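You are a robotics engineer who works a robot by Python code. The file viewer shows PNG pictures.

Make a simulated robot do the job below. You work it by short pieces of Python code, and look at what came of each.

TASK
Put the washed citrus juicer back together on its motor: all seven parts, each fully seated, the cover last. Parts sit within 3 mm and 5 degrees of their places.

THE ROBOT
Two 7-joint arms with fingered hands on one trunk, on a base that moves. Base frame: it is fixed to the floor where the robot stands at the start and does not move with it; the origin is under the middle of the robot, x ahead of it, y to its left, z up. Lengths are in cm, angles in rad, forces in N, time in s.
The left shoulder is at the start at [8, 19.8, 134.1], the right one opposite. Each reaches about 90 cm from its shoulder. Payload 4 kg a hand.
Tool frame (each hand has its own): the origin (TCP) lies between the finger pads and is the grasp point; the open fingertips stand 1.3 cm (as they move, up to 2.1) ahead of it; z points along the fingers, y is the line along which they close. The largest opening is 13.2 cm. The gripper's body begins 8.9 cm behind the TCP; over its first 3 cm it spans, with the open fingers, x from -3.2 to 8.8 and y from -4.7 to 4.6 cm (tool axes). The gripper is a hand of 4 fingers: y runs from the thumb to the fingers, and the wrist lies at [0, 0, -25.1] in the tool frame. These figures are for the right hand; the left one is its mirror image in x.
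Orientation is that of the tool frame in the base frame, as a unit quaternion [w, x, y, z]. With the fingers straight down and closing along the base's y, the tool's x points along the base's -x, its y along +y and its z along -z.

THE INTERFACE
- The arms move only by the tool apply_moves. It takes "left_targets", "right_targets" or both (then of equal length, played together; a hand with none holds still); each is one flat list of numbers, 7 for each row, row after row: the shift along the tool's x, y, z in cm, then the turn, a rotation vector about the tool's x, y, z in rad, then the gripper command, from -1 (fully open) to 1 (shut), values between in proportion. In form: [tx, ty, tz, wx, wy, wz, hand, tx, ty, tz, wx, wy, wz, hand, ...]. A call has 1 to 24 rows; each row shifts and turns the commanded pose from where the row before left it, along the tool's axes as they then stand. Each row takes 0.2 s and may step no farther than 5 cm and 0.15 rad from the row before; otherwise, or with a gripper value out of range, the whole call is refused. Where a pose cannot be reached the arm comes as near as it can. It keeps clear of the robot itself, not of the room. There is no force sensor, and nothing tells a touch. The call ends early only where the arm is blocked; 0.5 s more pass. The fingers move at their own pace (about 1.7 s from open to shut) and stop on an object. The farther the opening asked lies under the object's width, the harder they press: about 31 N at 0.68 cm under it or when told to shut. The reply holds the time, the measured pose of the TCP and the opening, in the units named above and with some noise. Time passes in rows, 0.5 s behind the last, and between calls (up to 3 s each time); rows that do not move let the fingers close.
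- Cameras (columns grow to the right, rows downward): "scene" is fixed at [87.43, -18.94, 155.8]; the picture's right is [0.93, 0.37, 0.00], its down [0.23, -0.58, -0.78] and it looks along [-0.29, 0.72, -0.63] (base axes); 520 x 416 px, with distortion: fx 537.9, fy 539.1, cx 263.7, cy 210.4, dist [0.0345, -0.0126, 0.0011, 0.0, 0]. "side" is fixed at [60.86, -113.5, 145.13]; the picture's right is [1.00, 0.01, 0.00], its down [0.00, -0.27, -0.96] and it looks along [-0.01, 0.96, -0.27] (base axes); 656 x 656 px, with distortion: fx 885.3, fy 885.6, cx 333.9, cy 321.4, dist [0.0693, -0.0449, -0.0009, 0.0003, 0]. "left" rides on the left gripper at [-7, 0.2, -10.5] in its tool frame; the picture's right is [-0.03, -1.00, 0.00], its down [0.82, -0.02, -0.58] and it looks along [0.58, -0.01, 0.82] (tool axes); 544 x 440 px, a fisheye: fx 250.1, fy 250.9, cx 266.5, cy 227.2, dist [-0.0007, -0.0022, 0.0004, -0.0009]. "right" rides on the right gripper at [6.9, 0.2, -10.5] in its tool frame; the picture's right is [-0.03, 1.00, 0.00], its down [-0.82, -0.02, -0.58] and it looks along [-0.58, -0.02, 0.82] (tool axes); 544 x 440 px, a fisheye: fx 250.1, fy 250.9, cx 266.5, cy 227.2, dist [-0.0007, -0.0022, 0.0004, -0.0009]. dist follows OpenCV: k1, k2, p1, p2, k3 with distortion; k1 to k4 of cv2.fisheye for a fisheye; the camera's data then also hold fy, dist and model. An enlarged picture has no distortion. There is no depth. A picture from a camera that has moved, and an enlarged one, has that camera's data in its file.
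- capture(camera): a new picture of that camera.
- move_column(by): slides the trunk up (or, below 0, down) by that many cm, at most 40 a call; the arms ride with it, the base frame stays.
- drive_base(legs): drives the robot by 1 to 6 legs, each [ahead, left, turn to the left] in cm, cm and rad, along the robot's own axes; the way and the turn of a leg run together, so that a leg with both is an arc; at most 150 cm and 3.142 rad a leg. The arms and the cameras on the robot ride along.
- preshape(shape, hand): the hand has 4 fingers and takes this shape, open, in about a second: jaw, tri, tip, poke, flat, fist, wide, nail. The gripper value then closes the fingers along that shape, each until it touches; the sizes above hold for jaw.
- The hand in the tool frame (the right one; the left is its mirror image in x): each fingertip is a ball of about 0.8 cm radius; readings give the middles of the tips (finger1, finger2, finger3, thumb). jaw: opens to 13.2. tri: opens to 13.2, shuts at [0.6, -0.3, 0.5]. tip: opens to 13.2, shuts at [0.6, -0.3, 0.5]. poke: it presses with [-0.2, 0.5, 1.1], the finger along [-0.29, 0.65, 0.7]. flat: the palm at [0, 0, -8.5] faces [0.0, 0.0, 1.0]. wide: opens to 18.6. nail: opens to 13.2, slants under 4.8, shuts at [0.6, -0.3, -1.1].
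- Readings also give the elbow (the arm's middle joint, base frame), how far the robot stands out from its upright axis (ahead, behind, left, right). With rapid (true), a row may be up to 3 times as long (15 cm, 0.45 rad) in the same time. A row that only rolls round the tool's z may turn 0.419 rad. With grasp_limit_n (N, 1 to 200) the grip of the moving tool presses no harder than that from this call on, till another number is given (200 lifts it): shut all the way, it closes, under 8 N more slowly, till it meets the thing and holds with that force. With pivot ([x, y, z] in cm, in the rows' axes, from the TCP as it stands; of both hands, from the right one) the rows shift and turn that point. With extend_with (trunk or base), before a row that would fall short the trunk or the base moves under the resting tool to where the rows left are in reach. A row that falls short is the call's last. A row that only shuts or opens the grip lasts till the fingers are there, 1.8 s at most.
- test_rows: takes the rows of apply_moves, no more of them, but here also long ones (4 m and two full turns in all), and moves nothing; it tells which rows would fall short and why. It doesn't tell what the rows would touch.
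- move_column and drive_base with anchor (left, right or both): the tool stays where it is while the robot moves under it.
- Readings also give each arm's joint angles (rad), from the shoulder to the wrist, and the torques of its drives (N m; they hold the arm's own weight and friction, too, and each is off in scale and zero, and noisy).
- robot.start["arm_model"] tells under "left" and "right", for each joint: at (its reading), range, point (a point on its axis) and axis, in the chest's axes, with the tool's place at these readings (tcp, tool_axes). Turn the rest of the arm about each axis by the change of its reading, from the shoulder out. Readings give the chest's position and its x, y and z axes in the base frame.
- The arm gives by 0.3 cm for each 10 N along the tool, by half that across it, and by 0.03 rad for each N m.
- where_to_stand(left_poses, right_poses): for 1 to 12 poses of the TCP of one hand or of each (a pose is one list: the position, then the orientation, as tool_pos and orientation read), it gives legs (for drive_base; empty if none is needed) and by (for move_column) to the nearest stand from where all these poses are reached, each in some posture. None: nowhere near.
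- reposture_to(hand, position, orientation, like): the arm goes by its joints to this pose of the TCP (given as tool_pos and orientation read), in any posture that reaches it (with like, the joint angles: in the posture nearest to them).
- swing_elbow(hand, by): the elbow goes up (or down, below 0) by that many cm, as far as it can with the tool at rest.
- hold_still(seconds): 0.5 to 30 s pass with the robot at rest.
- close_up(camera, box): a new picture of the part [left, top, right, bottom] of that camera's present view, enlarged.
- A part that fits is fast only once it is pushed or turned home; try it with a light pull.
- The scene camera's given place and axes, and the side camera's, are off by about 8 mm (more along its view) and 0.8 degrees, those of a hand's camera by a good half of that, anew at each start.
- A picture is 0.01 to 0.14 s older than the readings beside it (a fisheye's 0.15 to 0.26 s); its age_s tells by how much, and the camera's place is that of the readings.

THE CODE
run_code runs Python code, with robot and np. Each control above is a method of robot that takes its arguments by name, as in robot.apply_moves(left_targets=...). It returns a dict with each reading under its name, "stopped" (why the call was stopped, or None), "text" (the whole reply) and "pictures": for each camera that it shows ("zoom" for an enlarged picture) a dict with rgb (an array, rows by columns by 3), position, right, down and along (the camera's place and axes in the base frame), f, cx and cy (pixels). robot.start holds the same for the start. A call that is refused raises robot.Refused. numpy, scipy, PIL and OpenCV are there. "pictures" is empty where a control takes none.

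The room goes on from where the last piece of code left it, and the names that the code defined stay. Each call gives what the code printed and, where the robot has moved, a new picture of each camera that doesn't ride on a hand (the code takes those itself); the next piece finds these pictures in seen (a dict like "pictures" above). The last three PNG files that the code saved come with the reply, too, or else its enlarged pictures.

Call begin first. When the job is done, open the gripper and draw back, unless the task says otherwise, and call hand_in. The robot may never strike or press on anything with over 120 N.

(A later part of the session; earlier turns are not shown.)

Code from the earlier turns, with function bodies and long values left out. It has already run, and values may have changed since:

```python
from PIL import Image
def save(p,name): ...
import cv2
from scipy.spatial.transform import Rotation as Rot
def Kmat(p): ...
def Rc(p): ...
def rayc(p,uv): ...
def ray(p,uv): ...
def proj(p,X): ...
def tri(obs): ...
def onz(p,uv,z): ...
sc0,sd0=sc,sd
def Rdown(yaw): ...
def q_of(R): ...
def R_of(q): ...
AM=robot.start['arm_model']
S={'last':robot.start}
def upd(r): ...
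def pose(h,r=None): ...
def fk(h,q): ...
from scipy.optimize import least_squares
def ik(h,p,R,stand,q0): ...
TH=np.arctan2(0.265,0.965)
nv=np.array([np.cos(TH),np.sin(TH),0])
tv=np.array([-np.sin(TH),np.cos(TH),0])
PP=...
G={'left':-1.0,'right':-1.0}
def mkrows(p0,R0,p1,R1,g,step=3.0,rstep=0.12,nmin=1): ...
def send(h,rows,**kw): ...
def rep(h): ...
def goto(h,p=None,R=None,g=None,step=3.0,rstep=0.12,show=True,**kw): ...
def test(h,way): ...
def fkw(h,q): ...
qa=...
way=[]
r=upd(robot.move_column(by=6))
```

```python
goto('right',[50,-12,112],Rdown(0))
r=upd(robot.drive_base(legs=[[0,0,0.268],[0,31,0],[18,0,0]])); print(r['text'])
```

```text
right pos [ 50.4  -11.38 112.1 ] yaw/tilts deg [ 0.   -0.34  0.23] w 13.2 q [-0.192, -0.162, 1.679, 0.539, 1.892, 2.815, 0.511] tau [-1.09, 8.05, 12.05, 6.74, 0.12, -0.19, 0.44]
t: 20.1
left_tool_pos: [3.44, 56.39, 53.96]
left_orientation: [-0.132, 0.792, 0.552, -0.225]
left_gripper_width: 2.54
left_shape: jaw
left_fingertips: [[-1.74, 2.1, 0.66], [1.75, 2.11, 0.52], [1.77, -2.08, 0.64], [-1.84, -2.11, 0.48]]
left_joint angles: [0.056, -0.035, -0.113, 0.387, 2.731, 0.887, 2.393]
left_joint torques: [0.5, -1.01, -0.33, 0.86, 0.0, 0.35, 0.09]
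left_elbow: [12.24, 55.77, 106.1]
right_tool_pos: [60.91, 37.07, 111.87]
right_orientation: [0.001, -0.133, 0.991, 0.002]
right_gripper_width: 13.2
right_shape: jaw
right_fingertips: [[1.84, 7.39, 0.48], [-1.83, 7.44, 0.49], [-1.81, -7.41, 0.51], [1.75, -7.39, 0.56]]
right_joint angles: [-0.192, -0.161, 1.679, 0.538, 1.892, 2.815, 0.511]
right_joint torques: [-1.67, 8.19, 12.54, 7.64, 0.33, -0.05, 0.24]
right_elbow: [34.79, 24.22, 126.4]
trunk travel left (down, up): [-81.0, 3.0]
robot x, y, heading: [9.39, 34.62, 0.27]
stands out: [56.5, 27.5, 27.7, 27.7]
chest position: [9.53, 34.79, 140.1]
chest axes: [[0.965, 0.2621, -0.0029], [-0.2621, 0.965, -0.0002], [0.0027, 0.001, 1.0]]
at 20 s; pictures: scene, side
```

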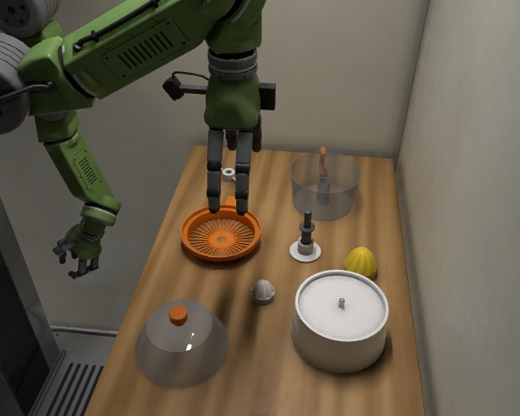

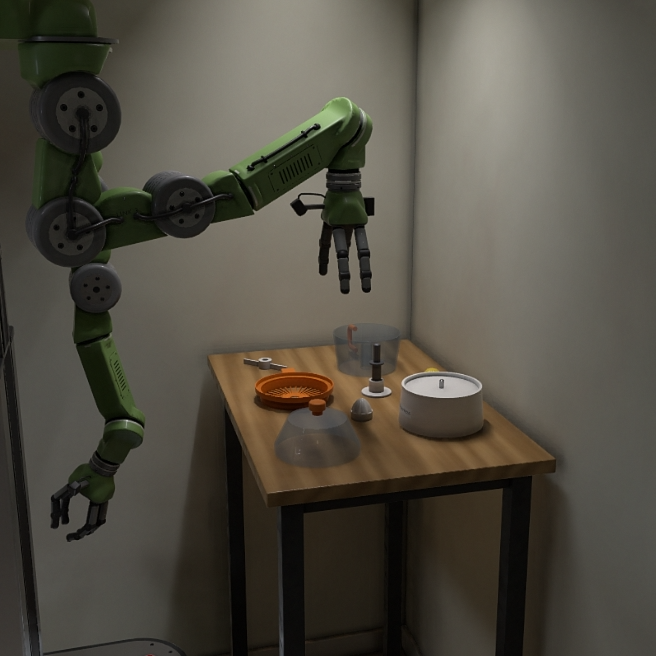

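```python
for (n_,t_,th) in [(28,31,0.5),(29,31,0.55)]:
    b=n_*nv+t_*tv; st=(b[0],b[1],th,141); print(np.round(st,2))
    for k,p in PP.items():
        q,e,pts=ik('right',p,Rdown(TH),st,np.array(AM['right']['at'])); print('  ',k,q,round(e,2))
r=upd(robot.drive_base(legs=[[10.5,0,0],[0,0,0.25]])); print(r['text'])
rh=robot.capture(camera='right')['pictures']['right']; save(rh,'a.png')
```

```text
[ 18.79  37.31   0.5  141.  ]
   motor [0.2  0.38 0.01 1.59 2.06 2.62 0.52] 0.0
   motorhi [0.2  0.12 1.66 0.28 1.84 2.86 0.31] 1.15
   jug [-0.52  0.88 -0.18  0.83  2.55  1.86  1.73] 0.0
   jughi [-0.52  0.87 -0.06  1.17  2.07  2.61  1.24] 0.0
   paddle [-0.88  0.48 -0.14  1.31  2.47  2.02  2.01] 0.0
   strainer [-0.57 -0.04 -0.1   1.95  2.3   2.29  1.54] 0.0
   cover [ 0.48 -0.33  0.    2.32  2.05  2.63  0.23] 0.0
   big [-0.1   0.66 -0.16  1.07  2.53  1.91  1.29] 0.0
   small [-0.02  0.02 -0.09  1.86  2.34  2.23  1.02] 0.0
   spin [-0.26 -0.03  1.01  1.07  1.84  2.86  0.77] 0.0
[ 19.76  37.57   0.55 141.  ]
   motor [0.26 0.31 0.04 1.66 2.   2.69 0.45] 0.0
   motorhi [0.26 0.05 1.66 0.36 1.84 2.86 0.29] 2.76
   jug [-0.48  0.78 -0.16  0.99  2.5   1.97  1.69] 0.0
   jughi [-0.48  0.79 -0.03  1.26  1.93  2.76  1.13] 0.0
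   paddle [-0.86  0.43 -0.14  1.38  2.45  2.06  2.02] 0.0
   strainer [-0.55 -0.09 -0.1   2.    2.3   2.29  1.57] 0.0
   cover [ 0.58 -0.38 -0.01  2.36  2.07  2.6   0.2 ] 0.0
   big [-0.05  0.57 -0.15  1.19  2.49  1.98  1.25] 0.0
   small [ 0.04 -0.04 -0.1   1.92  2.34  2.24  1.01] 0.0
   spin [-0.22 -0.14  1.12  1.08  1.84  2.86  0.78] 0.0
t: 22.8
left_tool_pos: [8.22, 57.03, 54.1]
left_orientation: [-0.102, 0.718, 0.646, -0.24]
left_gripper_width: 2.54
left_shape: jaw
left_fingertips: [[-1.74, 2.1, 0.66], [1.75, 2.11, 0.52], [1.77, -2.08, 0.64], [-1.84, -2.11, 0.48]]
left_joint angles: [0.056, -0.037, -0.113, 0.389, 2.731, 0.887, 2.395]
left_joint torques: [0.19, -0.34, 0.02, 0.74, 0.02, 0.42, -0.02]
left_elbow: [16.84, 58.96, 106.26]
right_tool_pos: [68.91, 52.46, 112.04]
right_orientation: [0.002, -0.254, 0.967, 0.002]
right_gripper_width: 13.2
right_shape: jaw
right_fingertips: [[1.84, 7.39, 0.48], [-1.83, 7.44, 0.49], [-1.81, -7.41, 0.51], [1.75, -7.39, 0.56]]
right_joint angles: [-0.192, -0.162, 1.679, 0.539, 1.892, 2.815, 0.511]
right_joint torques: [-1.32, 7.4, 12.08, 6.37, 0.31, -0.35, 0.36]
right_elbow: [47.09, 33.28, 126.34]
trunk travel left (down, up): [-81.0, 3.0]
robot x, y, heading: [19.7, 37.37, 0.516]
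stands out: [56.2, 27.5, 27.7, 27.7]
chest position: [19.47, 37.74, 139.97]
chest axes: [[0.8707, 0.4918, -0.001], [-0.4918, 0.8707, -0.0005], [0.0006, 0.0009, 1.0]]
at 23 s; pictures: scene, side, a.png
```

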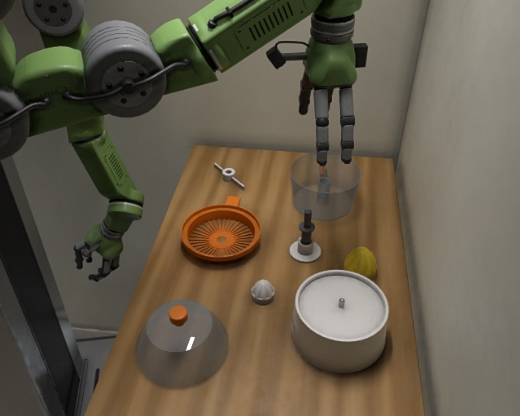

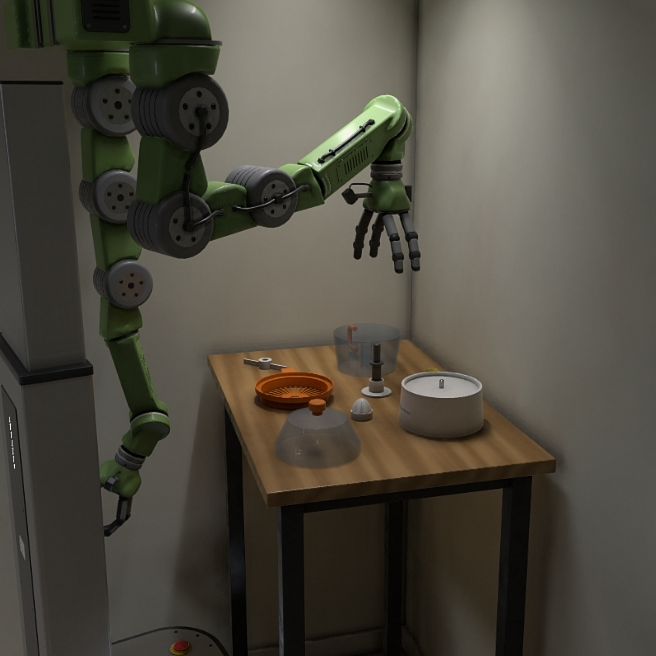

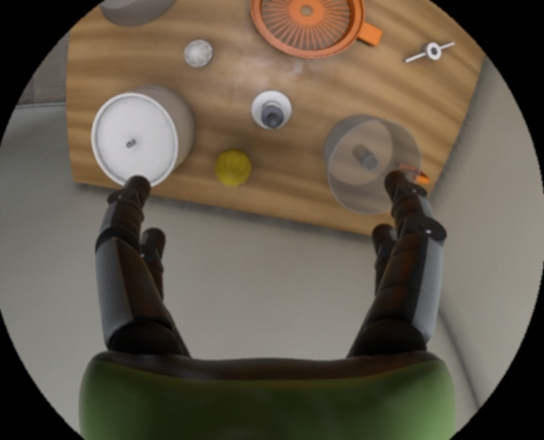

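```python
def zoom(cam,box,name=None):
    p=robot.close_up(camera=cam,box=[float(b) for b in box])['pictures']['zoom']
    if name: save(p,name)
    return p
z=zoom('right',[80,80,200,195],'a.png'); print({k:v for k,v in z.items() if k!='rgb'},z['rgb'].shape)
z=zoom('right',[315,105,440,220],'b.png')
z=zoom('right',[245,0,390,70],'c.png')
```

```text
{'position': array([ 62.77,  49.2 , 122.55]), 'right': array([-0.47,  0.88,  0.  ]), 'down': array([0.72, 0.38, 0.58]), 'along': array([ 0.51,  0.28, -0.81]), 'f': 656.5, 'cx': 723.6, 'cy': 599.9, 'age_s': 0.219} (544, 544, 3)
at 23 s; pictures: a.png, b.png, c.png
```

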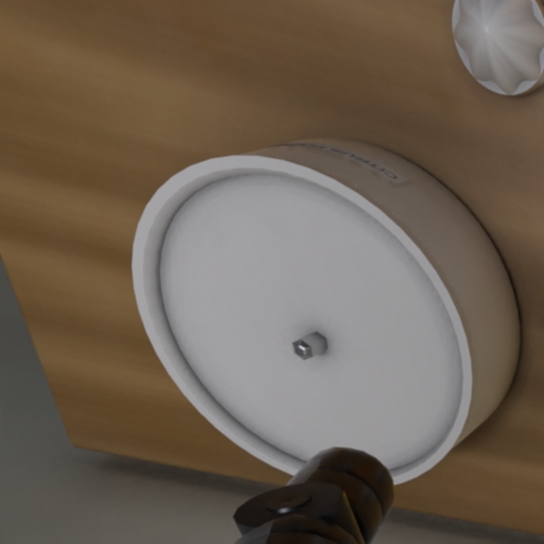

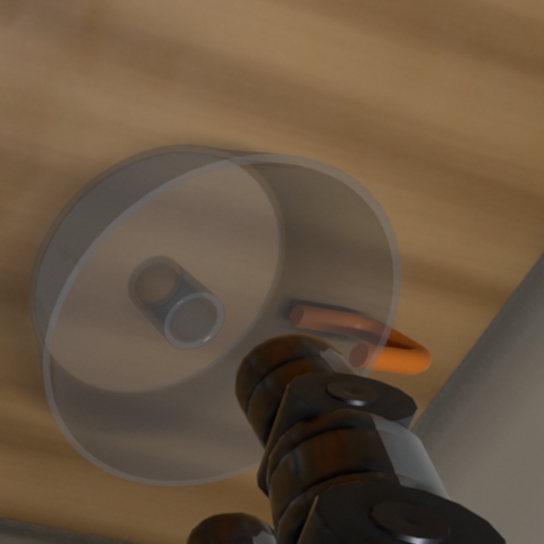

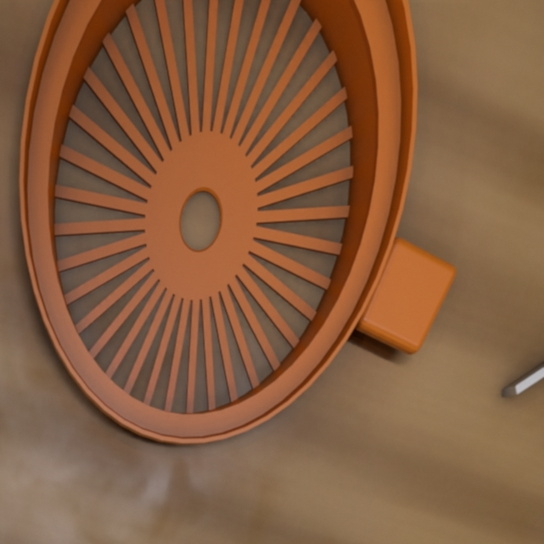

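```python
CAL={'scene':np.zeros(6),'side':np.zeros(6),'right':np.zeros(6),'left':np.zeros(6)}
def cal(p,c=None):
    c=CAL[p['cam']] if c is None else c
    R=Rc(p); R2=R@Rot.from_rotvec(c[3:]).as_matrix()
    q=dict(p); q['position']=np.array(p['position'])+R@c[:3]; q['right'],q['down'],q['along']=R2.T; return q
def cap(cam):
    p=dict(robot.capture(camera=cam)['pictures'][cam]); p['cam']=cam; return p
FULL={'scene':dict(sc0,cam='scene'),'side':dict(sd0,cam='side')}
def zat(cam,X,size,name=None,full=None,minpx=None):
    f=full or (FULL[cam] if cam in FULL else cap(cam)); fc=cal(f)
    uv=proj(fc,X); H,W=f['rgb'].shape[:2]
    s=size/np.linalg.norm(np.array(X)-fc['position'])*f['f']
    s=max(s,minpx or (W/6 if cam!='right' else 60)); sy=s*(H/W if cam=='scene' else 1)
    if not(0<uv[0]<W and 0<uv[1]<H): return None
    l=np.clip(uv[0]-s/2,0,W-s); t=np.clip(uv[1]-sy/2,0,H-sy)
    p=dict(robot.close_up(camera=cam,box=[float(l),float(t),float(l+s),float(t+sy)])['pictures']['zoom']); p['cam']=cam
    if name: save(p,name)
    return p
def settle(s=0.6): return upd(robot.hold_still(seconds=s))
def mont(ims,name,cols=3,size=None):
    ims=[(i['rgb'] if isinstance(i,dict) else i) for i in ims if i is not None]
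    if size: ims=[cv2.resize(np.ascontiguousarray(i),(size,int(size*i.shape[0]/i.shape[1])),interpolation=cv2.INTER_AREA) for i in ims]
    h=max(i.shape[0] for i in ims); w=max(i.shape[1] for i in ims); cols=min(cols,len(ims)); rows=(len(ims)+cols-1)//cols
    M=np.zeros((rows*h,cols*w,3),np.uint8)
    for k,i in enumerate(ims): M[k//cols*h:k//cols*h+i.shape[0],k%cols*w:k%cols*w+i.shape[1]]=i
    Image.fromarray(M).save(name)
OBJ=dict(motor=([78.4,37,91],20),pin=([78.4,37,92.3],5),small=([64.1,40.5,86.5],7),big=([78,53,87],9),spin=([66.7,54.4,90],16),paddle=([43.9,70,85.5],13),strainer=([50.4,51,86],22),knob=([57,24.4,92.5],6),jug=([65,72,88],22))
VIEWS=[]
def survey(tag):
    settle(); f=cap('right'); out={'tag':tag,'full':f,'pose':pose('right')}
    for k,(X,s) in OBJ.items():
        c=(np.array(X)-f['position'])@Rc(f)
        if np.arccos(c[2]/np.linalg.norm(c))<np.radians(58):
            try: out[k]=zat('right',X,s,full=f)
            except robot.Refused as e: print(k,e)
    VIEWS.append(out); return out
survey('v0')
for tag,p,yaw in [('v1',[73,38,106],TH),('v2',[68,40,106],TH+1.4),('v3',[68,50,106],TH-1.4)]:
    goto('right',p,Rdown(yaw)); survey(tag)
mont([v['full'] for v in VIEWS],'a.png',2)
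```

```text
right pos [ 73.03  38.08 105.81] yaw/tilts deg [15.4   0.02  0.11] w 13.2 q [0.161, -0.405, 1.564, 0.855, 1.995, 2.7, 0.508] tau [-2.08, 6.64, 13.16, 6.28, 0.25, -0.45, 0.35]
right pos [ 67.89  39.92 106.2 ] yaw/tilts deg [95.84  0.01  0.16] w 13.2 q [0.061, -0.611, 1.641, 1.009, 1.927, 2.777, -0.864] tau [-0.88, 5.15, 12.24, 6.48, 0.29, -0.35, 0.46]
right pos [ 68.16  49.96 105.84] yaw/tilts deg [-65.09  -0.03  -0.16] w 13.2 q [-0.162, -0.258, 1.377, 0.944, 1.826, 2.878, 2.072] tau [-1.98, 6.38, 12.78, 6.58, 0.23, -0.06, 0.3]
at 35 s; pictures: scene, side, a.png
```

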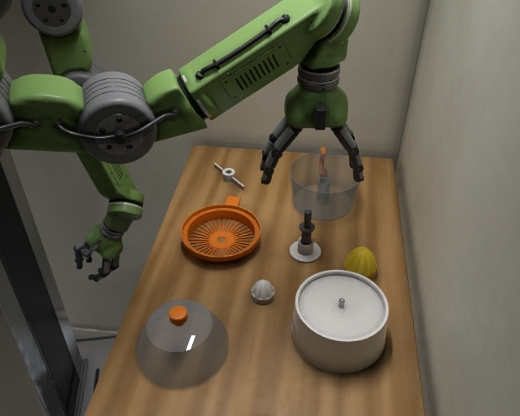

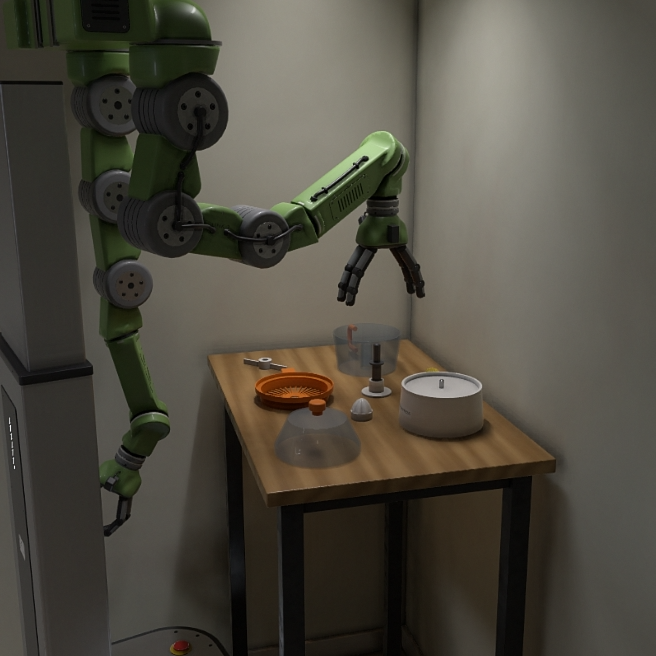

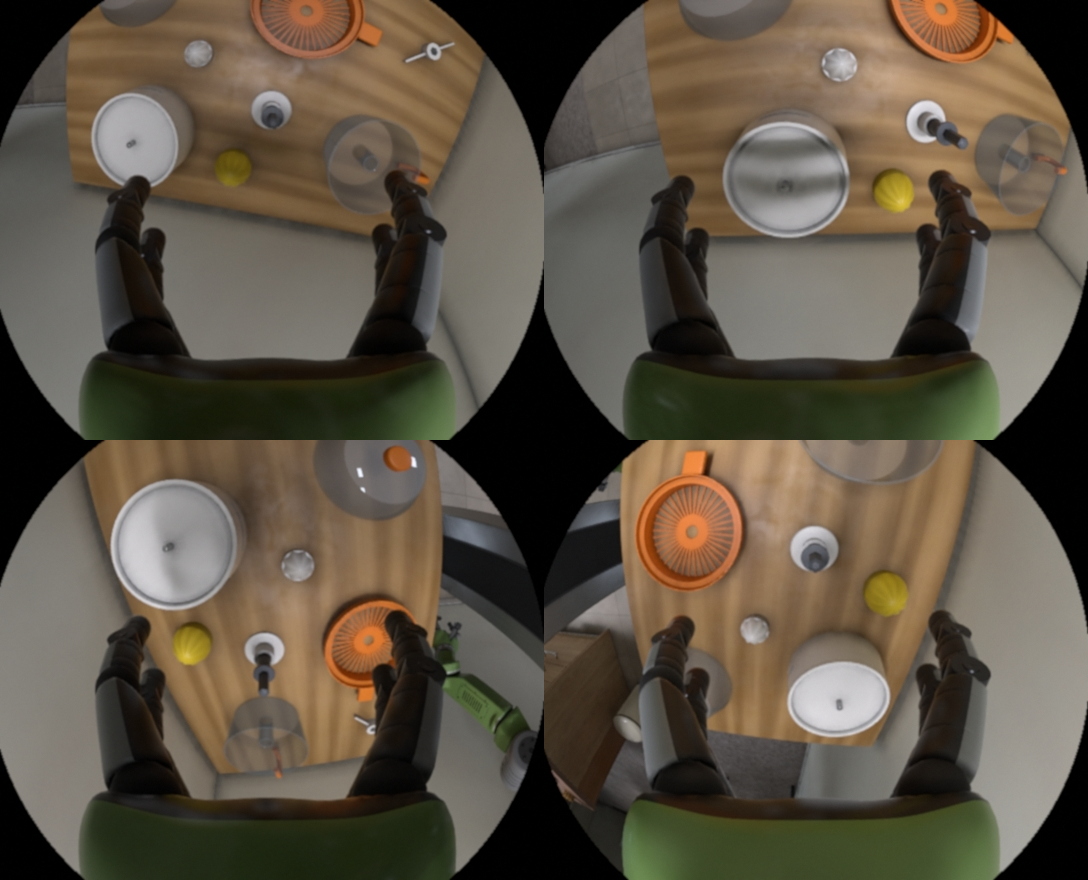

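```python
FIX={}
for cam in ['scene','side']:
    FIX[cam]={k:zat(cam,X,s) for k,(X,s) in OBJ.items()}
def Rt(yaw,tx=0,ty=0): return Rdown(yaw)@Rot.from_rotvec([tx,ty,0]).as_matrix()
for tag,p,R in [('v4',[56,62,102],Rt(TH-0.3)),('v5',[58,60,103],Rt(TH+1.5)),('v6',[66,48,104],Rt(TH+2.7)),('v7',[70,36,104],Rt(TH+2.9)),('v8',[72,45,104],Rt(TH+1.0,0,0.0)),('v9',[68,42,104],Rt(TH,0,-0.35)),('v10',[68,46,104],Rt(TH,0.35,0))]:
    t=test('right',[(p,R)])
    if 'every row' in t['text']:
        goto('right',p,R); survey(tag)
mont([v['full'] for v in VIEWS[4:]],'a.png',3,400)
```

```text
every row is in reach
right fingertips at the last pose, as now bent (base frame): [[54.4, 69.4, 101.7], [57.9, 69.3, 101.6], [57.5, 54.5, 101.6], [53.9, 54.6, 101.6]]
right pos [ 55.88  62.2  102.36] yaw/tilts deg [-1.72 -0.    0.23] w 13.2 q [-0.572, -0.244, 1.379, 0.798, 2.159, 2.501, 1.702] tau [-2.23, 7.03, 12.43, 7.33, 0.33, -0.13, 0.29]
every row is in reach
right fingertips at the last pose, as now bent (base frame): [[51.1, 56.5, 102.3], [50.4, 60.1, 102.3], [65.0, 63.0, 102.3], [65.7, 59.4, 102.3]]
right pos [ 58.05  59.68 102.7 ] yaw/tilts deg [101.45   0.23  -0.1 ] w 13.2 q [-0.499, -0.328, 1.534, 0.691, 2.208, 2.436, -0.12] tau [-0.32, 7.51, 12.7, 6.98, 0.44, -0.38, 0.33]
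every row is in reach
right fingertips at the last pose, as now bent (base frame): [[66.5, 40.5, 103.5], [63.0, 41.1, 103.5], [65.5, 55.7, 103.5], [69.1, 55.1, 103.5]]
right pos [ 65.96  48.06 104.06] yaw/tilts deg [170.48  -0.11  -0.01] w 13.2 q [-0.159, -0.489, 1.574, 0.89, 2.073, 2.604, -1.799] tau [-1.84, 6.64, 12.46, 6.44, 0.21, -0.37, 0.42]
every row is in reach
right fingertips at the last pose, as now bent (base frame): [[72.0, 28.7, 103.5], [68.4, 28.6, 103.4], [68.0, 43.4, 103.5], [71.6, 43.5, 103.5]]
right pos [ 70.15  36.05 103.81] yaw/tilts deg [-178.4     0.      0.11] w 13.2 q [0.183, -0.597, 1.588, 0.998, 2.051, 2.634, -2.358] tau [-2.41, 5.0, 11.47, 7.28, 0.25, -0.46, 0.35]
every row is in reach
right fingertips at the last pose, as now bent (base frame): [[64.3, 45.4, 103.7], [65.4, 48.9, 103.7], [79.5, 44.5, 103.7], [78.4, 41.0, 103.7]]
right pos [ 71.92  45.08 104.09] yaw/tilts deg [72.59  0.14  0.18] w 13.2 q [-0.005, -0.284, 1.412, 0.869, 2.039, 2.651, -0.281] tau [-0.47, 6.92, 11.91, 6.74, 0.42, -0.47, 0.36]
every row is in reach
right fingertips at the last pose, as now bent (base frame): [[64.6, 48.7, 102.9], [67.8, 49.6, 104.2], [71.7, 35.3, 104.3], [68.5, 34.4, 103.0]]
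right pos [ 67.99  41.89 104.08] yaw/tilts deg [ 16.2  -19.9    5.09] w 13.2 q [-0.073, -0.565, 1.007, 1.773, 2.11, 2.393, 0.93] tau [-0.13, 4.1, 9.05, 6.68, 0.19, -0.53, 0.3]
every row is in reach
right fingertips at the last pose, as now bent (base frame): [[64.4, 52.1, 101.0], [67.9, 53.1, 101.0], [71.6, 39.7, 106.0], [68.1, 38.7, 106.0]]
right pos [ 68.04  46.02 103.95] yaw/tilts deg [ 14.58  -4.83 -19.26] w 13.2 q [-0.272, -0.309, 1.524, 0.672, 1.573, 2.798, 0.724] tau [-1.21, 6.46, 12.39, 7.56, 0.0, -0.7, 0.39]
at 57 s; pictures: scene, side, a.png
```

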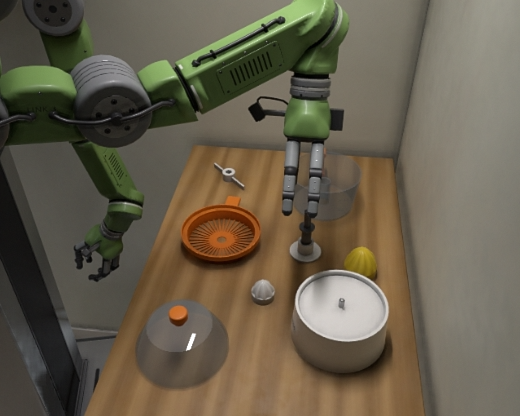

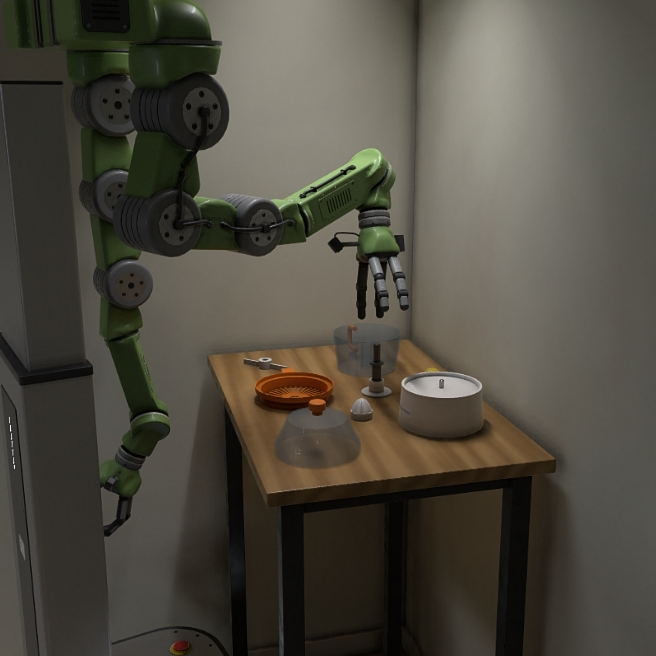

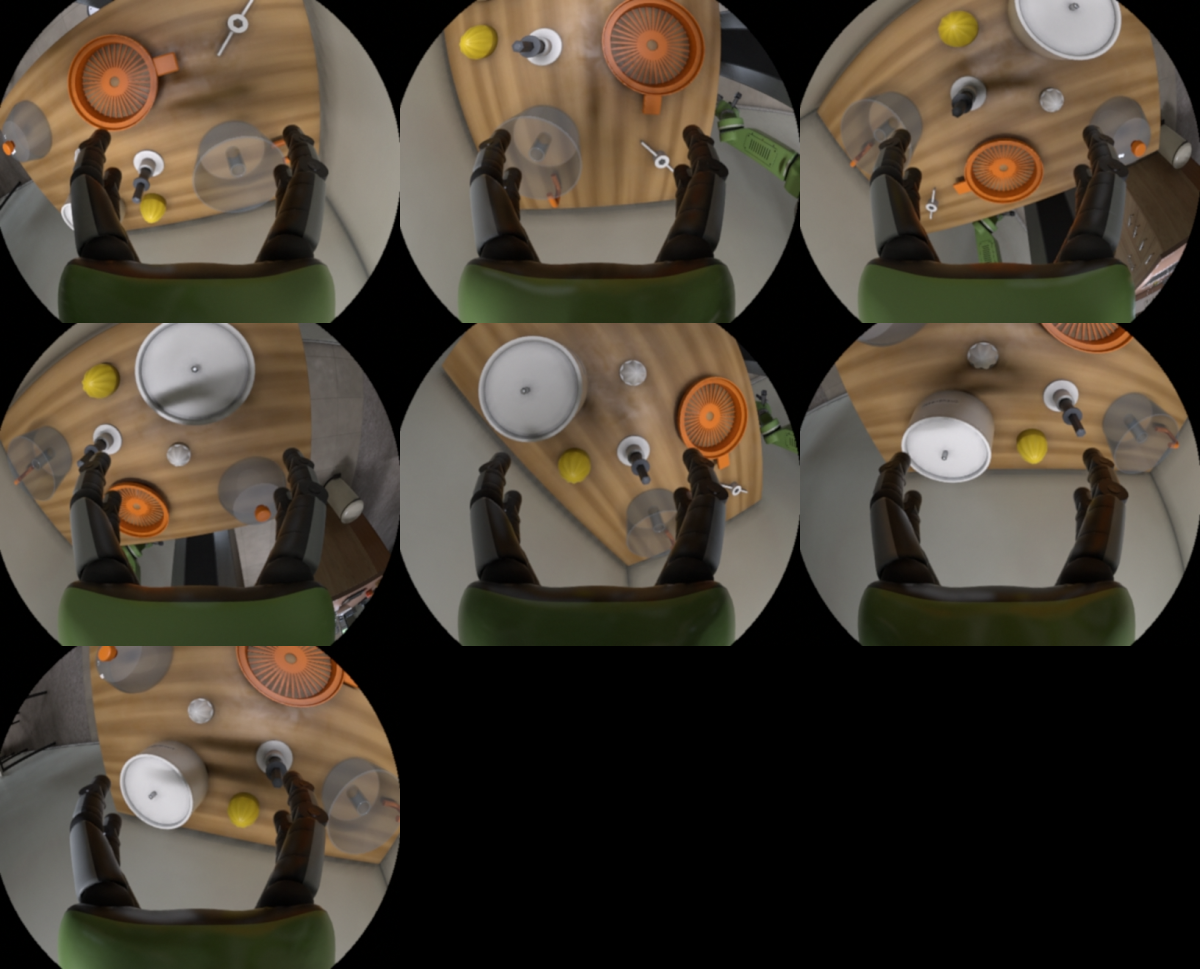

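```python
def ortho(p,C,size,n=200,Rm=None,raw=False):
    pc=p if raw else cal(p)
    g=(np.arange(n)-(n-1)/2)*size/n; xx,yy=np.meshgrid(g,-g)
    L=np.c_[xx.ravel(),yy.ravel(),np.zeros(n*n)]
    if Rm is not None: L=L@Rm.T
    uv=proj(pc,L+np.array(C)).astype(np.float32).reshape(n,n,2)
    return cv2.remap(np.ascontiguousarray(p['rgb']),uv[...,0],uv[...,1],cv2.INTER_CUBIC)
def lab(im,s,cross=True):
    im=im.copy(); cv2.putText(im,str(s),(3,14),cv2.FONT_HERSHEY_SIMPLEX,0.45,(255,0,0),1)
    if cross:
        h,w=im.shape[:2]; cv2.drawMarker(im,(w//2,h//2),(0,255,0),cv2.MARKER_CROSS,8,1)
    return im
def allv(k): return [(c,FIX[c][k]) for c in FIX if FIX[c].get(k) is not None]+[(v['tag'],v[k]) for v in VIEWS if v.get(k) is not None]
mont([lab(ortho(p,[78.4,37,92.3],4),t) for t,p in allv('pin')],'a.png',5)
mont([FIX['side']['spin'],FIX['scene']['spin'],FIX['side']['jug'],FIX['side']['motor']],'b.png',2)
mont([lab(ortho(p,[50.4,51,84.3],20,240),t) for t,p in allv('strainer')],'c.png',5)
```

```text
at 57 s; pictures: a.png, b.png, c.png
```

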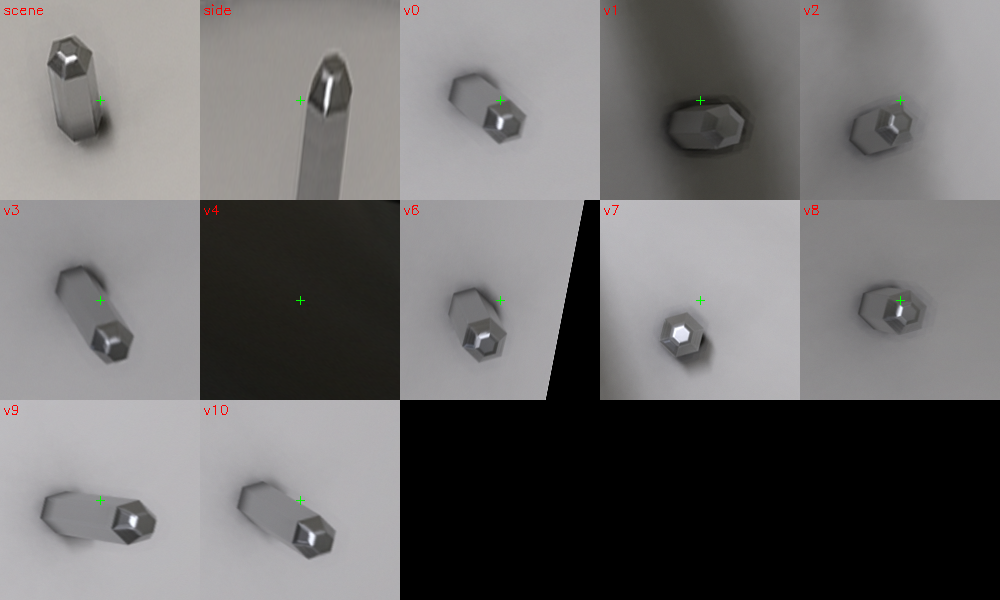

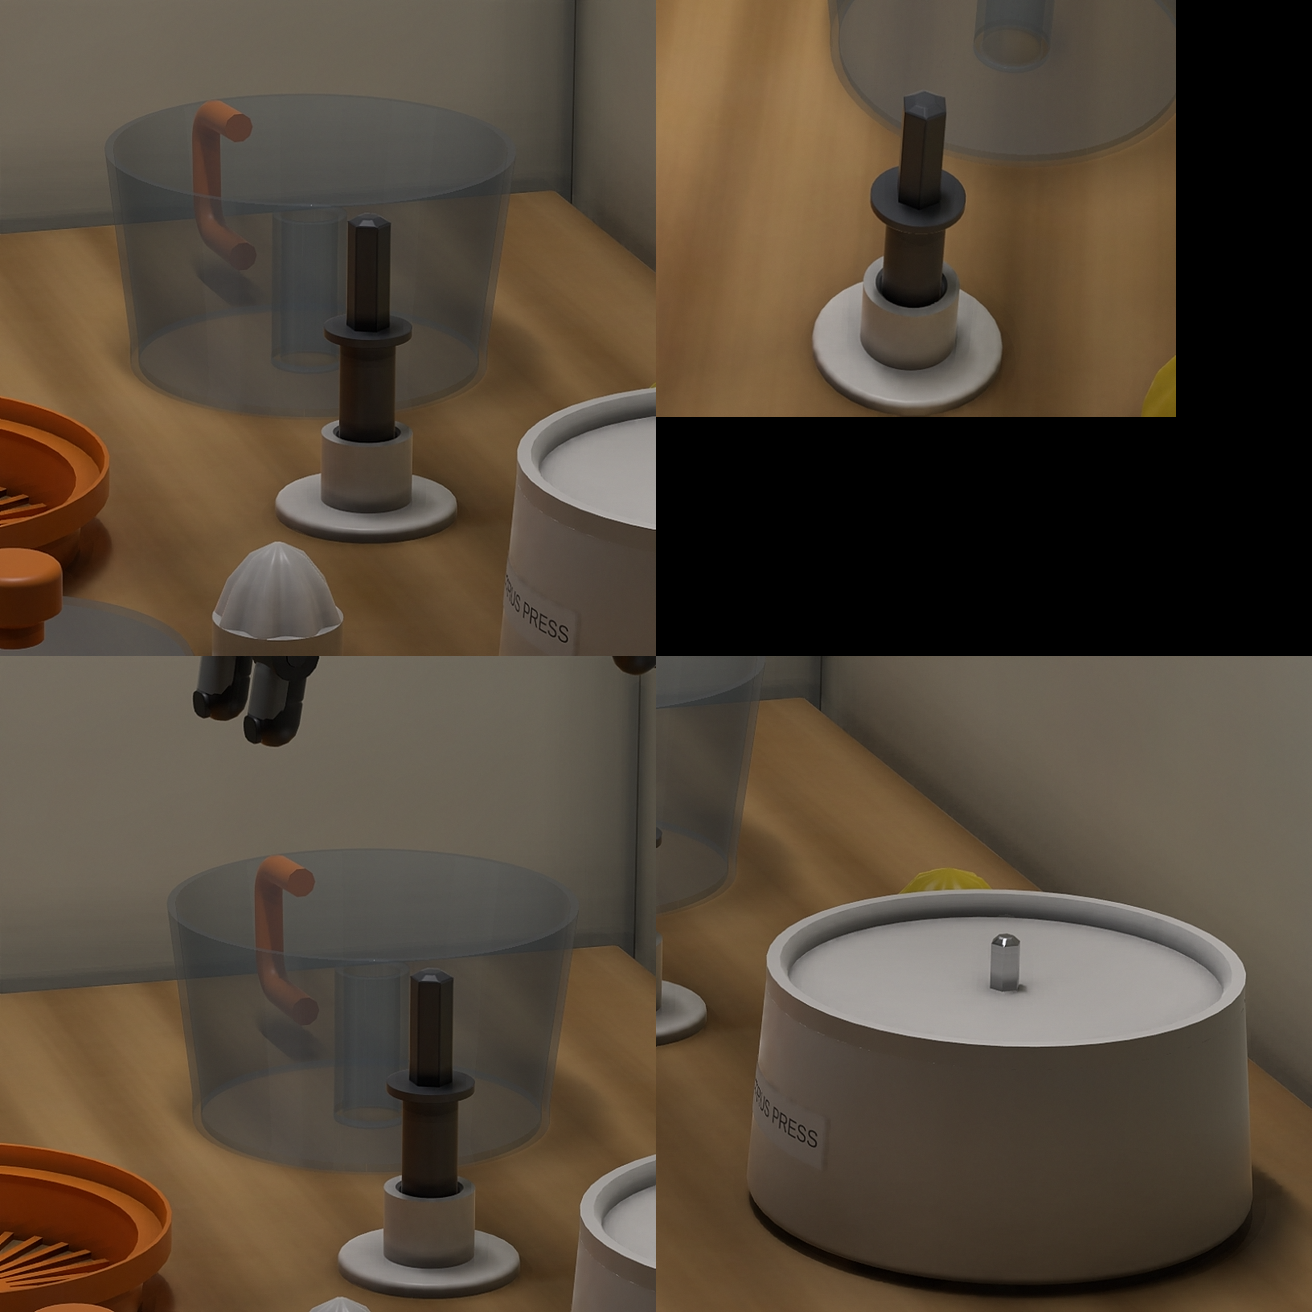

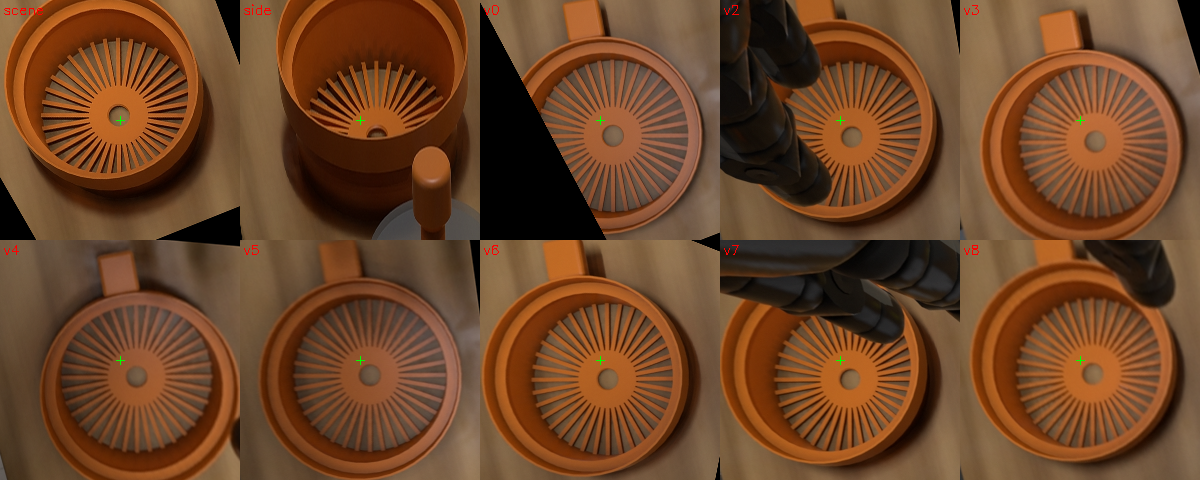

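```python
mont([lab(ortho(p,[67,53.5,94],6),t) for t,p in allv('spin')],'a.png',5)
mont([lab(ortho(p,[44.3,69.5,86],6),t) for t,p in allv('paddle')],'b.png',5)
mont([lab(ortho(p,[57,24.4,93],6),t) for t,p in allv('knob')],'c.png',5)
```

```text
at 57 s; pictures: a.png, b.png, c.png
```

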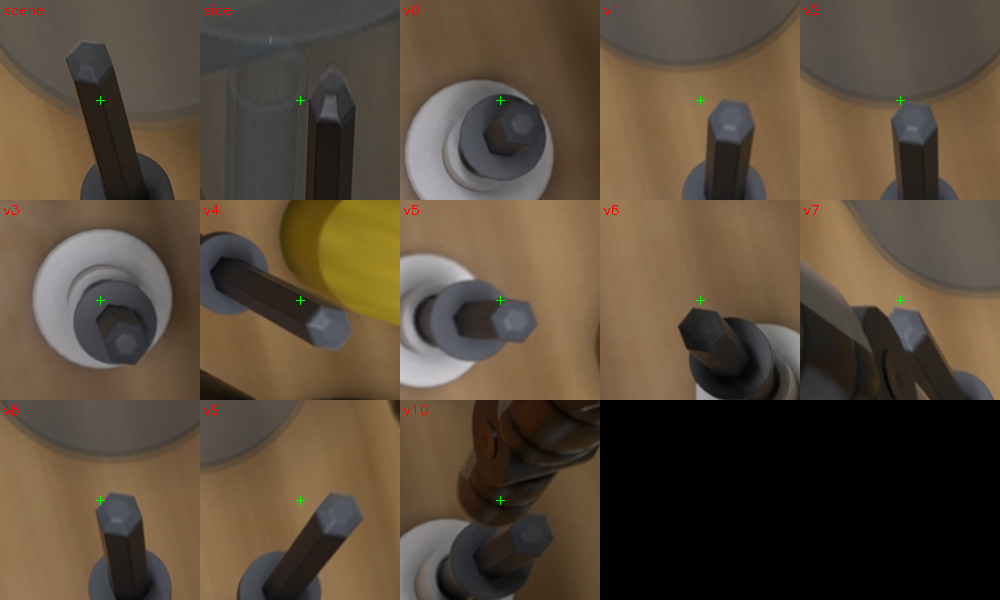

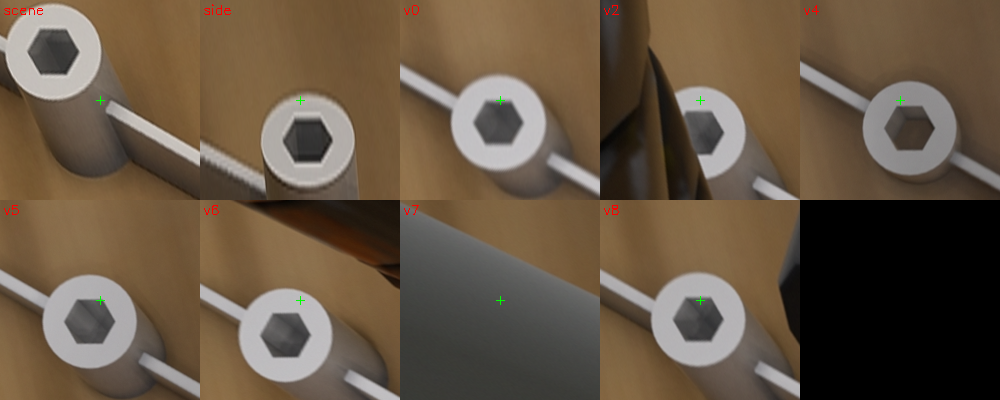

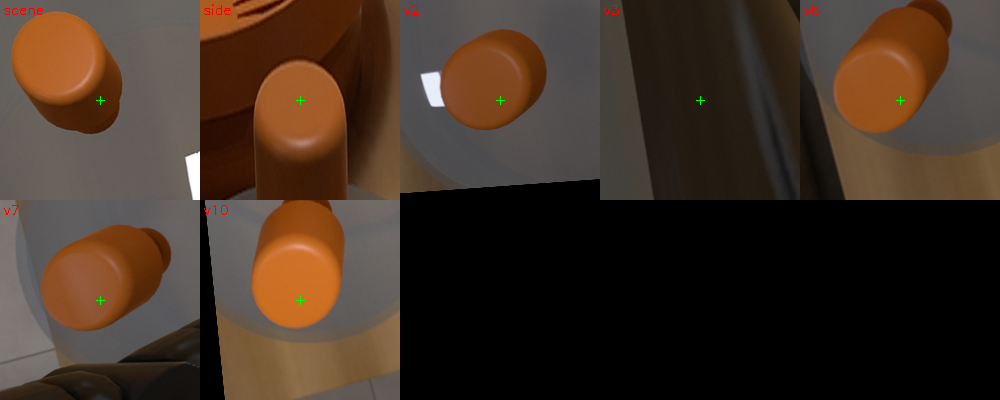

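```python
def o2w(C,size,n,uv): return np.array(C)+[(uv[0]-(n-1)/2)*size/n,-(uv[1]-(n-1)/2)*size/n,0]
PT={'pin':([78.4,37,92.3],4,200,dict(scene=(69,49),side=(133,68),v0=(107,124),v2=(98,123),v3=(115,147),v6=(87,145),v7=(81,134),v8=(108,114),v9=(141,122),v10=(119,141))),
'strainer':([50.4,51,84.3],20,240,dict(scene=(119,116),side=(137,134),v0=(133,135),v2=(131,137),v3=(135,141),v4=(136,136),v5=(130,135),v6=(128,139),v7=(130,139),v8=(132,133))),
'spin':([67,53.5,94],6,200,dict(scene=(87,56),side=(133,85),v0=(122,123),v1=(131,117),v2=(115,119),v3=(125,144),v4=(132,132),v5=(118,121),v6=(98,127),v7=(107,125),v8=(119,109),v9=(142,109),v10=(135,135))),
'paddle':([44.3,69.5,86],6,200,dict(scene=(53,51),side=(108,141),v0=(98,122),v2=(98,133),v4=(110,128),v5=(89,121),v6=(85,135),v8=(98,119))),
'knob':([57,24.4,93],6,200,dict(scene=(54,51),side=(101,97),v2=(81,88),v6=(75,92),v7=(82,91),v10=(96,88)))}
OBS=[]
for i,(k,(C,size,n,d)) in enumerate(PT.items()):
    for t,p in allv(k):
        if t in d: OBS.append((i,t,p,proj(p,o2w(C,size,n,d[t]))))
cams=['scene','side','right']
def res(x,pr=False):
    cs={c:x[6*j:6*j+6] for j,c in enumerate(cams)}; X=x[18:].reshape(-1,3); out=[]
    for i,t,p,uv in OBS:
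        pc=cal(p,cs[p['cam']]); d=ray(pc,uv); v=X[i]-pc['position']; e=v-d*(v@d); out+=list(e/0.04)
        if pr: print(list(PT)[i],t,np.round(e,3))
    for c in cams:
        s=1 if c!='right' else 0.55
        out+=list(cs[c][:3]/(np.array([0.6,0.6,1.0])*s))+list(cs[c][3:]/(0.012*s))
    return np.array(out)
x0=np.r_[np.zeros(18),np.array([v[0] for v in PT.values()]).ravel()]
s=least_squares(res,x0,loss='soft_l1',x_scale='jac'); res(s.x,True)
for j,c in enumerate(cams): CAL[c]=s.x[6*j:6*j+6].copy(); print(c,CAL[c][:3],np.degrees(CAL[c][3:]))
FP=dict(zip(PT,s.x[18:].reshape(-1,3))); print(FP)
```

```text
pin scene [-0.01 -0.01 -0.  ]
pin side [-0. -0. -0.]
pin v0 [0.08 0.02 0.03]
pin v2 [-0.01  0.14  0.02]
pin v3 [-0.07 -0.04 -0.  ]
pin v6 [-0.02  0.06 -0.03]
pin v7 [ 0.06 -0.06  0.  ]
pin v8 [-0.05 -0.03 -0.02]
pin v9 [-0.01 -0.03 -0.  ]
pin v10 [0.04 0.03 0.02]
strainer scene [0.   0.04 0.04]
strainer side [ 0.02 -0.01 -0.04]
strainer v0 [ 0.02 -0.01 -0.01]
strainer v2 [0.02 0.17 0.07]
strainer v3 [-0.03  0.04  0.  ]
strainer v4 [-0.03 -0.1   0.04]
strainer v5 [-0.02 -0.01  0.01]
strainer v6 [ 0.07  0.03 -0.04]
strainer v7 [ 0.01 -0.05 -0.03]
strainer v8 [-0.05 -0.04  0.02]
spin scene [0.02 0.01 0.  ]
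spin side [-0.01  0.    0.  ]
spin v0 [0.11 0.02 0.02]
spin v1 [-0.06  0.   -0.  ]
spin v2 [-0.03  0.07  0.06]
spin v3 [ 0.01  0.05 -0.01]
spin v4 [ 0.03 -0.01  0.03]
spin v5 [-0.04  0.02 -0.02]
spin v6 [ 0.13 -0.05 -0.05]
spin v7 [-0.12 -0.09 -0.01]
spin v8 [-0.04 -0.07 -0.05]
spin v9 [ 0.08 -0.07 -0.01]
spin v10 [-0.01  0.12  0.03]
paddle scene [-0.01 -0.02 -0.02]
paddle side [0.   0.01 0.03]
paddle v0 [0.01 0.05 0.02]
paddle v2 [0.01 0.08 0.08]
paddle v4 [-0.13 -0.02  0.01]
paddle v5 [ 0.04 -0.03 -0.04]
paddle v6 [ 0.12 -0.   -0.13]
paddle v8 [-0.05 -0.03  0.02]
knob scene [ 0.   -0.02 -0.01]
knob side [-0.01  0.    0.01]
knob v2 [-0.01  0.13 -0.04]
knob v6 [ 0.    0.03 -0.03]
knob v7 [ 0.   -0.03  0.02]
knob v10 [ 0.   -0.04  0.04]
scene [ 0.06  0.34 -0.34] [-0.29  0.06 -0.28]
side [-0.51  0.26  0.29] [0.27 0.05 0.34]
right [-0.03 -0.04 -0.81] [-0.42 -0.08 -0.2 ]
{'pin': array([78.43, 36.35, 93.16]), 'strainer': array([51.47, 49.43, 85.06]), 'spin': array([67.53, 52.55, 94.96]), 'paddle': array([44.18, 68.49, 86.73]), 'knob': array([56.58, 24.53, 93.5 ])}
at 57 s; pictures: none, as the robot has not moved
```

```python
tags=[v['tag'] for v in VIEWS]
def voff(pc,o):
    q=dict(pc); Rr=Rot.from_rotvec(o[3:]).as_matrix(); R=Rr@Rc(pc); q['position']=pc['position']+o[:3]; q['right'],q['down'],q['along']=R.T; return q
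def res2(x,pr=False):
    cs={c:x[6*j:6*j+6] for j,c in enumerate(cams)}; X=x[18:33].reshape(-1,3); O=dict(zip(tags,x[33:].reshape(-1,6))); out=[]
    for i,t,p,uv in OBS:
        pc=cal(p,cs[p['cam']])
        if t in O: pc=voff(pc,O[t])
        d=ray(pc,uv); v=X[i]-pc['position']; e=v-d*(v@d); out+=list(e/0.025)
    if pr: print('rms',np.sqrt(np.mean(np.square(out))*3)*0.025)
    for c in cams:
        s=1 if c!='right' else 0.55
        out+=list(cs[c][:3]/(np.array([0.6,0.6,1.0])*s))+list(cs[c][3:]/(0.012*s))
    for t in tags: out+=list(O[t][:3]/0.05)+list(O[t][3:]/0.002)
    return np.array(out)
s2=least_squares(res2,np.r_[s.x,np.zeros(6*len(tags))],x_scale='jac'); res2(s2.x,True)
for j,c in enumerate(cams): CAL[c]=s2.x[6*j:6*j+6].copy(); print(c,CAL[c][:3],np.degrees(CAL[c][3:]))
FP=dict(zip(PT,s2.x[18:33].reshape(-1,3))); print(FP)
VO=dict(zip(tags,s2.x[33:].reshape(-1,6)))
for t in tags: print(t,VO[t][:3],np.degrees(VO[t][3:]))
cov=np.linalg.inv(s2.jac.T@s2.jac); sg=np.sqrt(np.diag(cov)); print('sig',sg[:33]*np.r_[[1,1,1,57,57,57]*3,[1]*15])
for v in VIEWS:
    for k,p in v.items():
        if isinstance(p,dict): p['off']=VO[v['tag']]
_cal0=cal
def cal(p,c=None):
    q=_cal0(p,c)
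    return voff(q,p['off']) if 'off' in p and c is None else q
def circ(c,r,n=72,a0=0,a1=360,Rm=None):
    a=np.radians(np.linspace(a0,a1,n)); L=np.c_[r*np.cos(a),r*np.sin(a),0*a]
    return np.array(c)+(L if Rm is None else L@Rm.T)
def hexa(c,af,ang,Rm=None,per=1):
    a=np.radians(ang+60*np.arange(7)); V=np.c_[np.cos(a),np.sin(a),0*a]*af/np.sqrt(3)
    if per>1: V=np.vstack([V[i]+(V[i+1]-V[i])*u for i in range(6) for u in np.linspace(0.2,0.8,per)])
    return np.array(c)+(V if Rm is None else V@Rm.T)
def over(p,curves,scale=1,dots=False,gain=1.0,crop=None):
    pc=cal(p); im=np.clip(p['rgb']*gain,0,255).astype(np.uint8)
    im=cv2.resize(im,None,fx=scale,fy=scale,interpolation=cv2.INTER_CUBIC) if scale!=1 else im.copy()
    cols=[(0,255,0),(255,0,255),(0,255,255),(255,255,0),(255,60,60),(80,130,255)]
    for i,C in enumerate(curves):
        uv=(proj(pc,np.atleast_2d(C))+0.5)*scale-0.5
        if dots or len(uv)==1:
            for u in uv: cv2.circle(im,tuple(np.round(u*16).astype(int)),14,cols[i%6],-1,cv2.LINE_AA,4)
        else: cv2.polylines(im,[np.round(uv*16).astype(np.int32)],False,cols[i%6],1,cv2.LINE_AA,4)
    return im
def prof(p,c,az_size,n=600,zc=None,Rm=None,gain=1.3,grid=True):
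    # view on the vertical plane through c, facing the camera, with a cm grid
    pc=cal(p); d=np.array(c)-pc['position']; d[2]=0; d/=np.linalg.norm(d); rgt=np.array([d[1],-d[0],0]); M=np.c_[rgt,[0,0,1],-d]
    im=np.clip(ortho(p,c,az_size,n,Rm=M)*gain,0,255).astype(np.uint8)
    if grid:
        k=n/az_size
        for z in np.arange(np.ceil(c[2]-az_size/2),c[2]+az_size/2):
            y=int(round((n-1)/2-(z-c[2])*k)); cv2.line(im,(0,y),(12,y),(0,255,0),1); cv2.putText(im,'%d'%z,(14,y+4),0,0.4,(0,255,0),1); cv2.line(im,(n//2-3,y),(n//2+3,y),(0,255,0),1)
        for x in np.arange(-int(az_size/2),int(az_size/2)+1):
            u=int(round((n-1)/2+x*k)); cv2.line(im,(u,n-12),(u,n),(0,255,0),1); cv2.putText(im,'%d'%x,(u-4,n-15),0,0.4,(0,255,0),1)
    return im
mont([prof(FIX['side']['motor'],[78.43,36.35,90],20,800),prof(FIX['side']['spin'],[67.45,52.55,90],12,800)],'a.png',2)
```

```text
rms 0.02944521697290587
scene [-0.11  0.33 -0.28] [-0.31  0.15 -0.51]
side [-0.58  0.6   0.43] [0.38 0.07 0.1 ]
right [-0.04 -0.   -0.77] [-0.33 -0.06 -0.27]
{'pin': array([78.42, 36.37, 93.21]), 'strainer': array([51.51, 49.38, 85.05]), 'spin': array([67.52, 52.52, 95.01]), 'paddle': array([44.23, 68.39, 86.73]), 'knob': array([56.62, 24.52, 93.45])}
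v0 [ 0.06 -0.01  0.04] [ 0.   -0.03  0.04]
v1 [-0.02  0.01  0.  ] [0.02 0.05 0.04]
v2 [-0.01  0.07 -0.02] [ 0.17 -0.05  0.04]
v3 [-0.    0.02  0.01] [-0.06 -0.05 -0.14]
v4 [-0.03 -0.04  0.09] [-0.14  0.02  0.1 ]
v5 [-0.02 -0.01 -0.05] [-0.13 -0.02 -0.04]
v6 [ 0.05  0.   -0.12] [-0.1  -0.   -0.09]
v7 [-0.03 -0.04  0.03] [ 0.   -0.12  0.11]
v8 [-0.01 -0.05 -0.03] [-0.01  0.08 -0.  ]
v9 [ 0.06 -0.01 -0.02] [ 0.   -0.03 -0.07]
v10 [-0.03  0.05  0.07] [ 0.02 -0.07  0.05]
sig [0.2  0.17 0.23 0.08 0.12 0.12 0.32 0.29 0.39 0.1  0.11 0.1  0.03 0.09
 0.12 0.06 0.08 0.09 0.04 0.04 0.15 0.04 0.04 0.16 0.03 0.03 0.15 0.07
 0.07 0.17 0.05 0.06 0.15]
at 57 s; pictures: a.png
```

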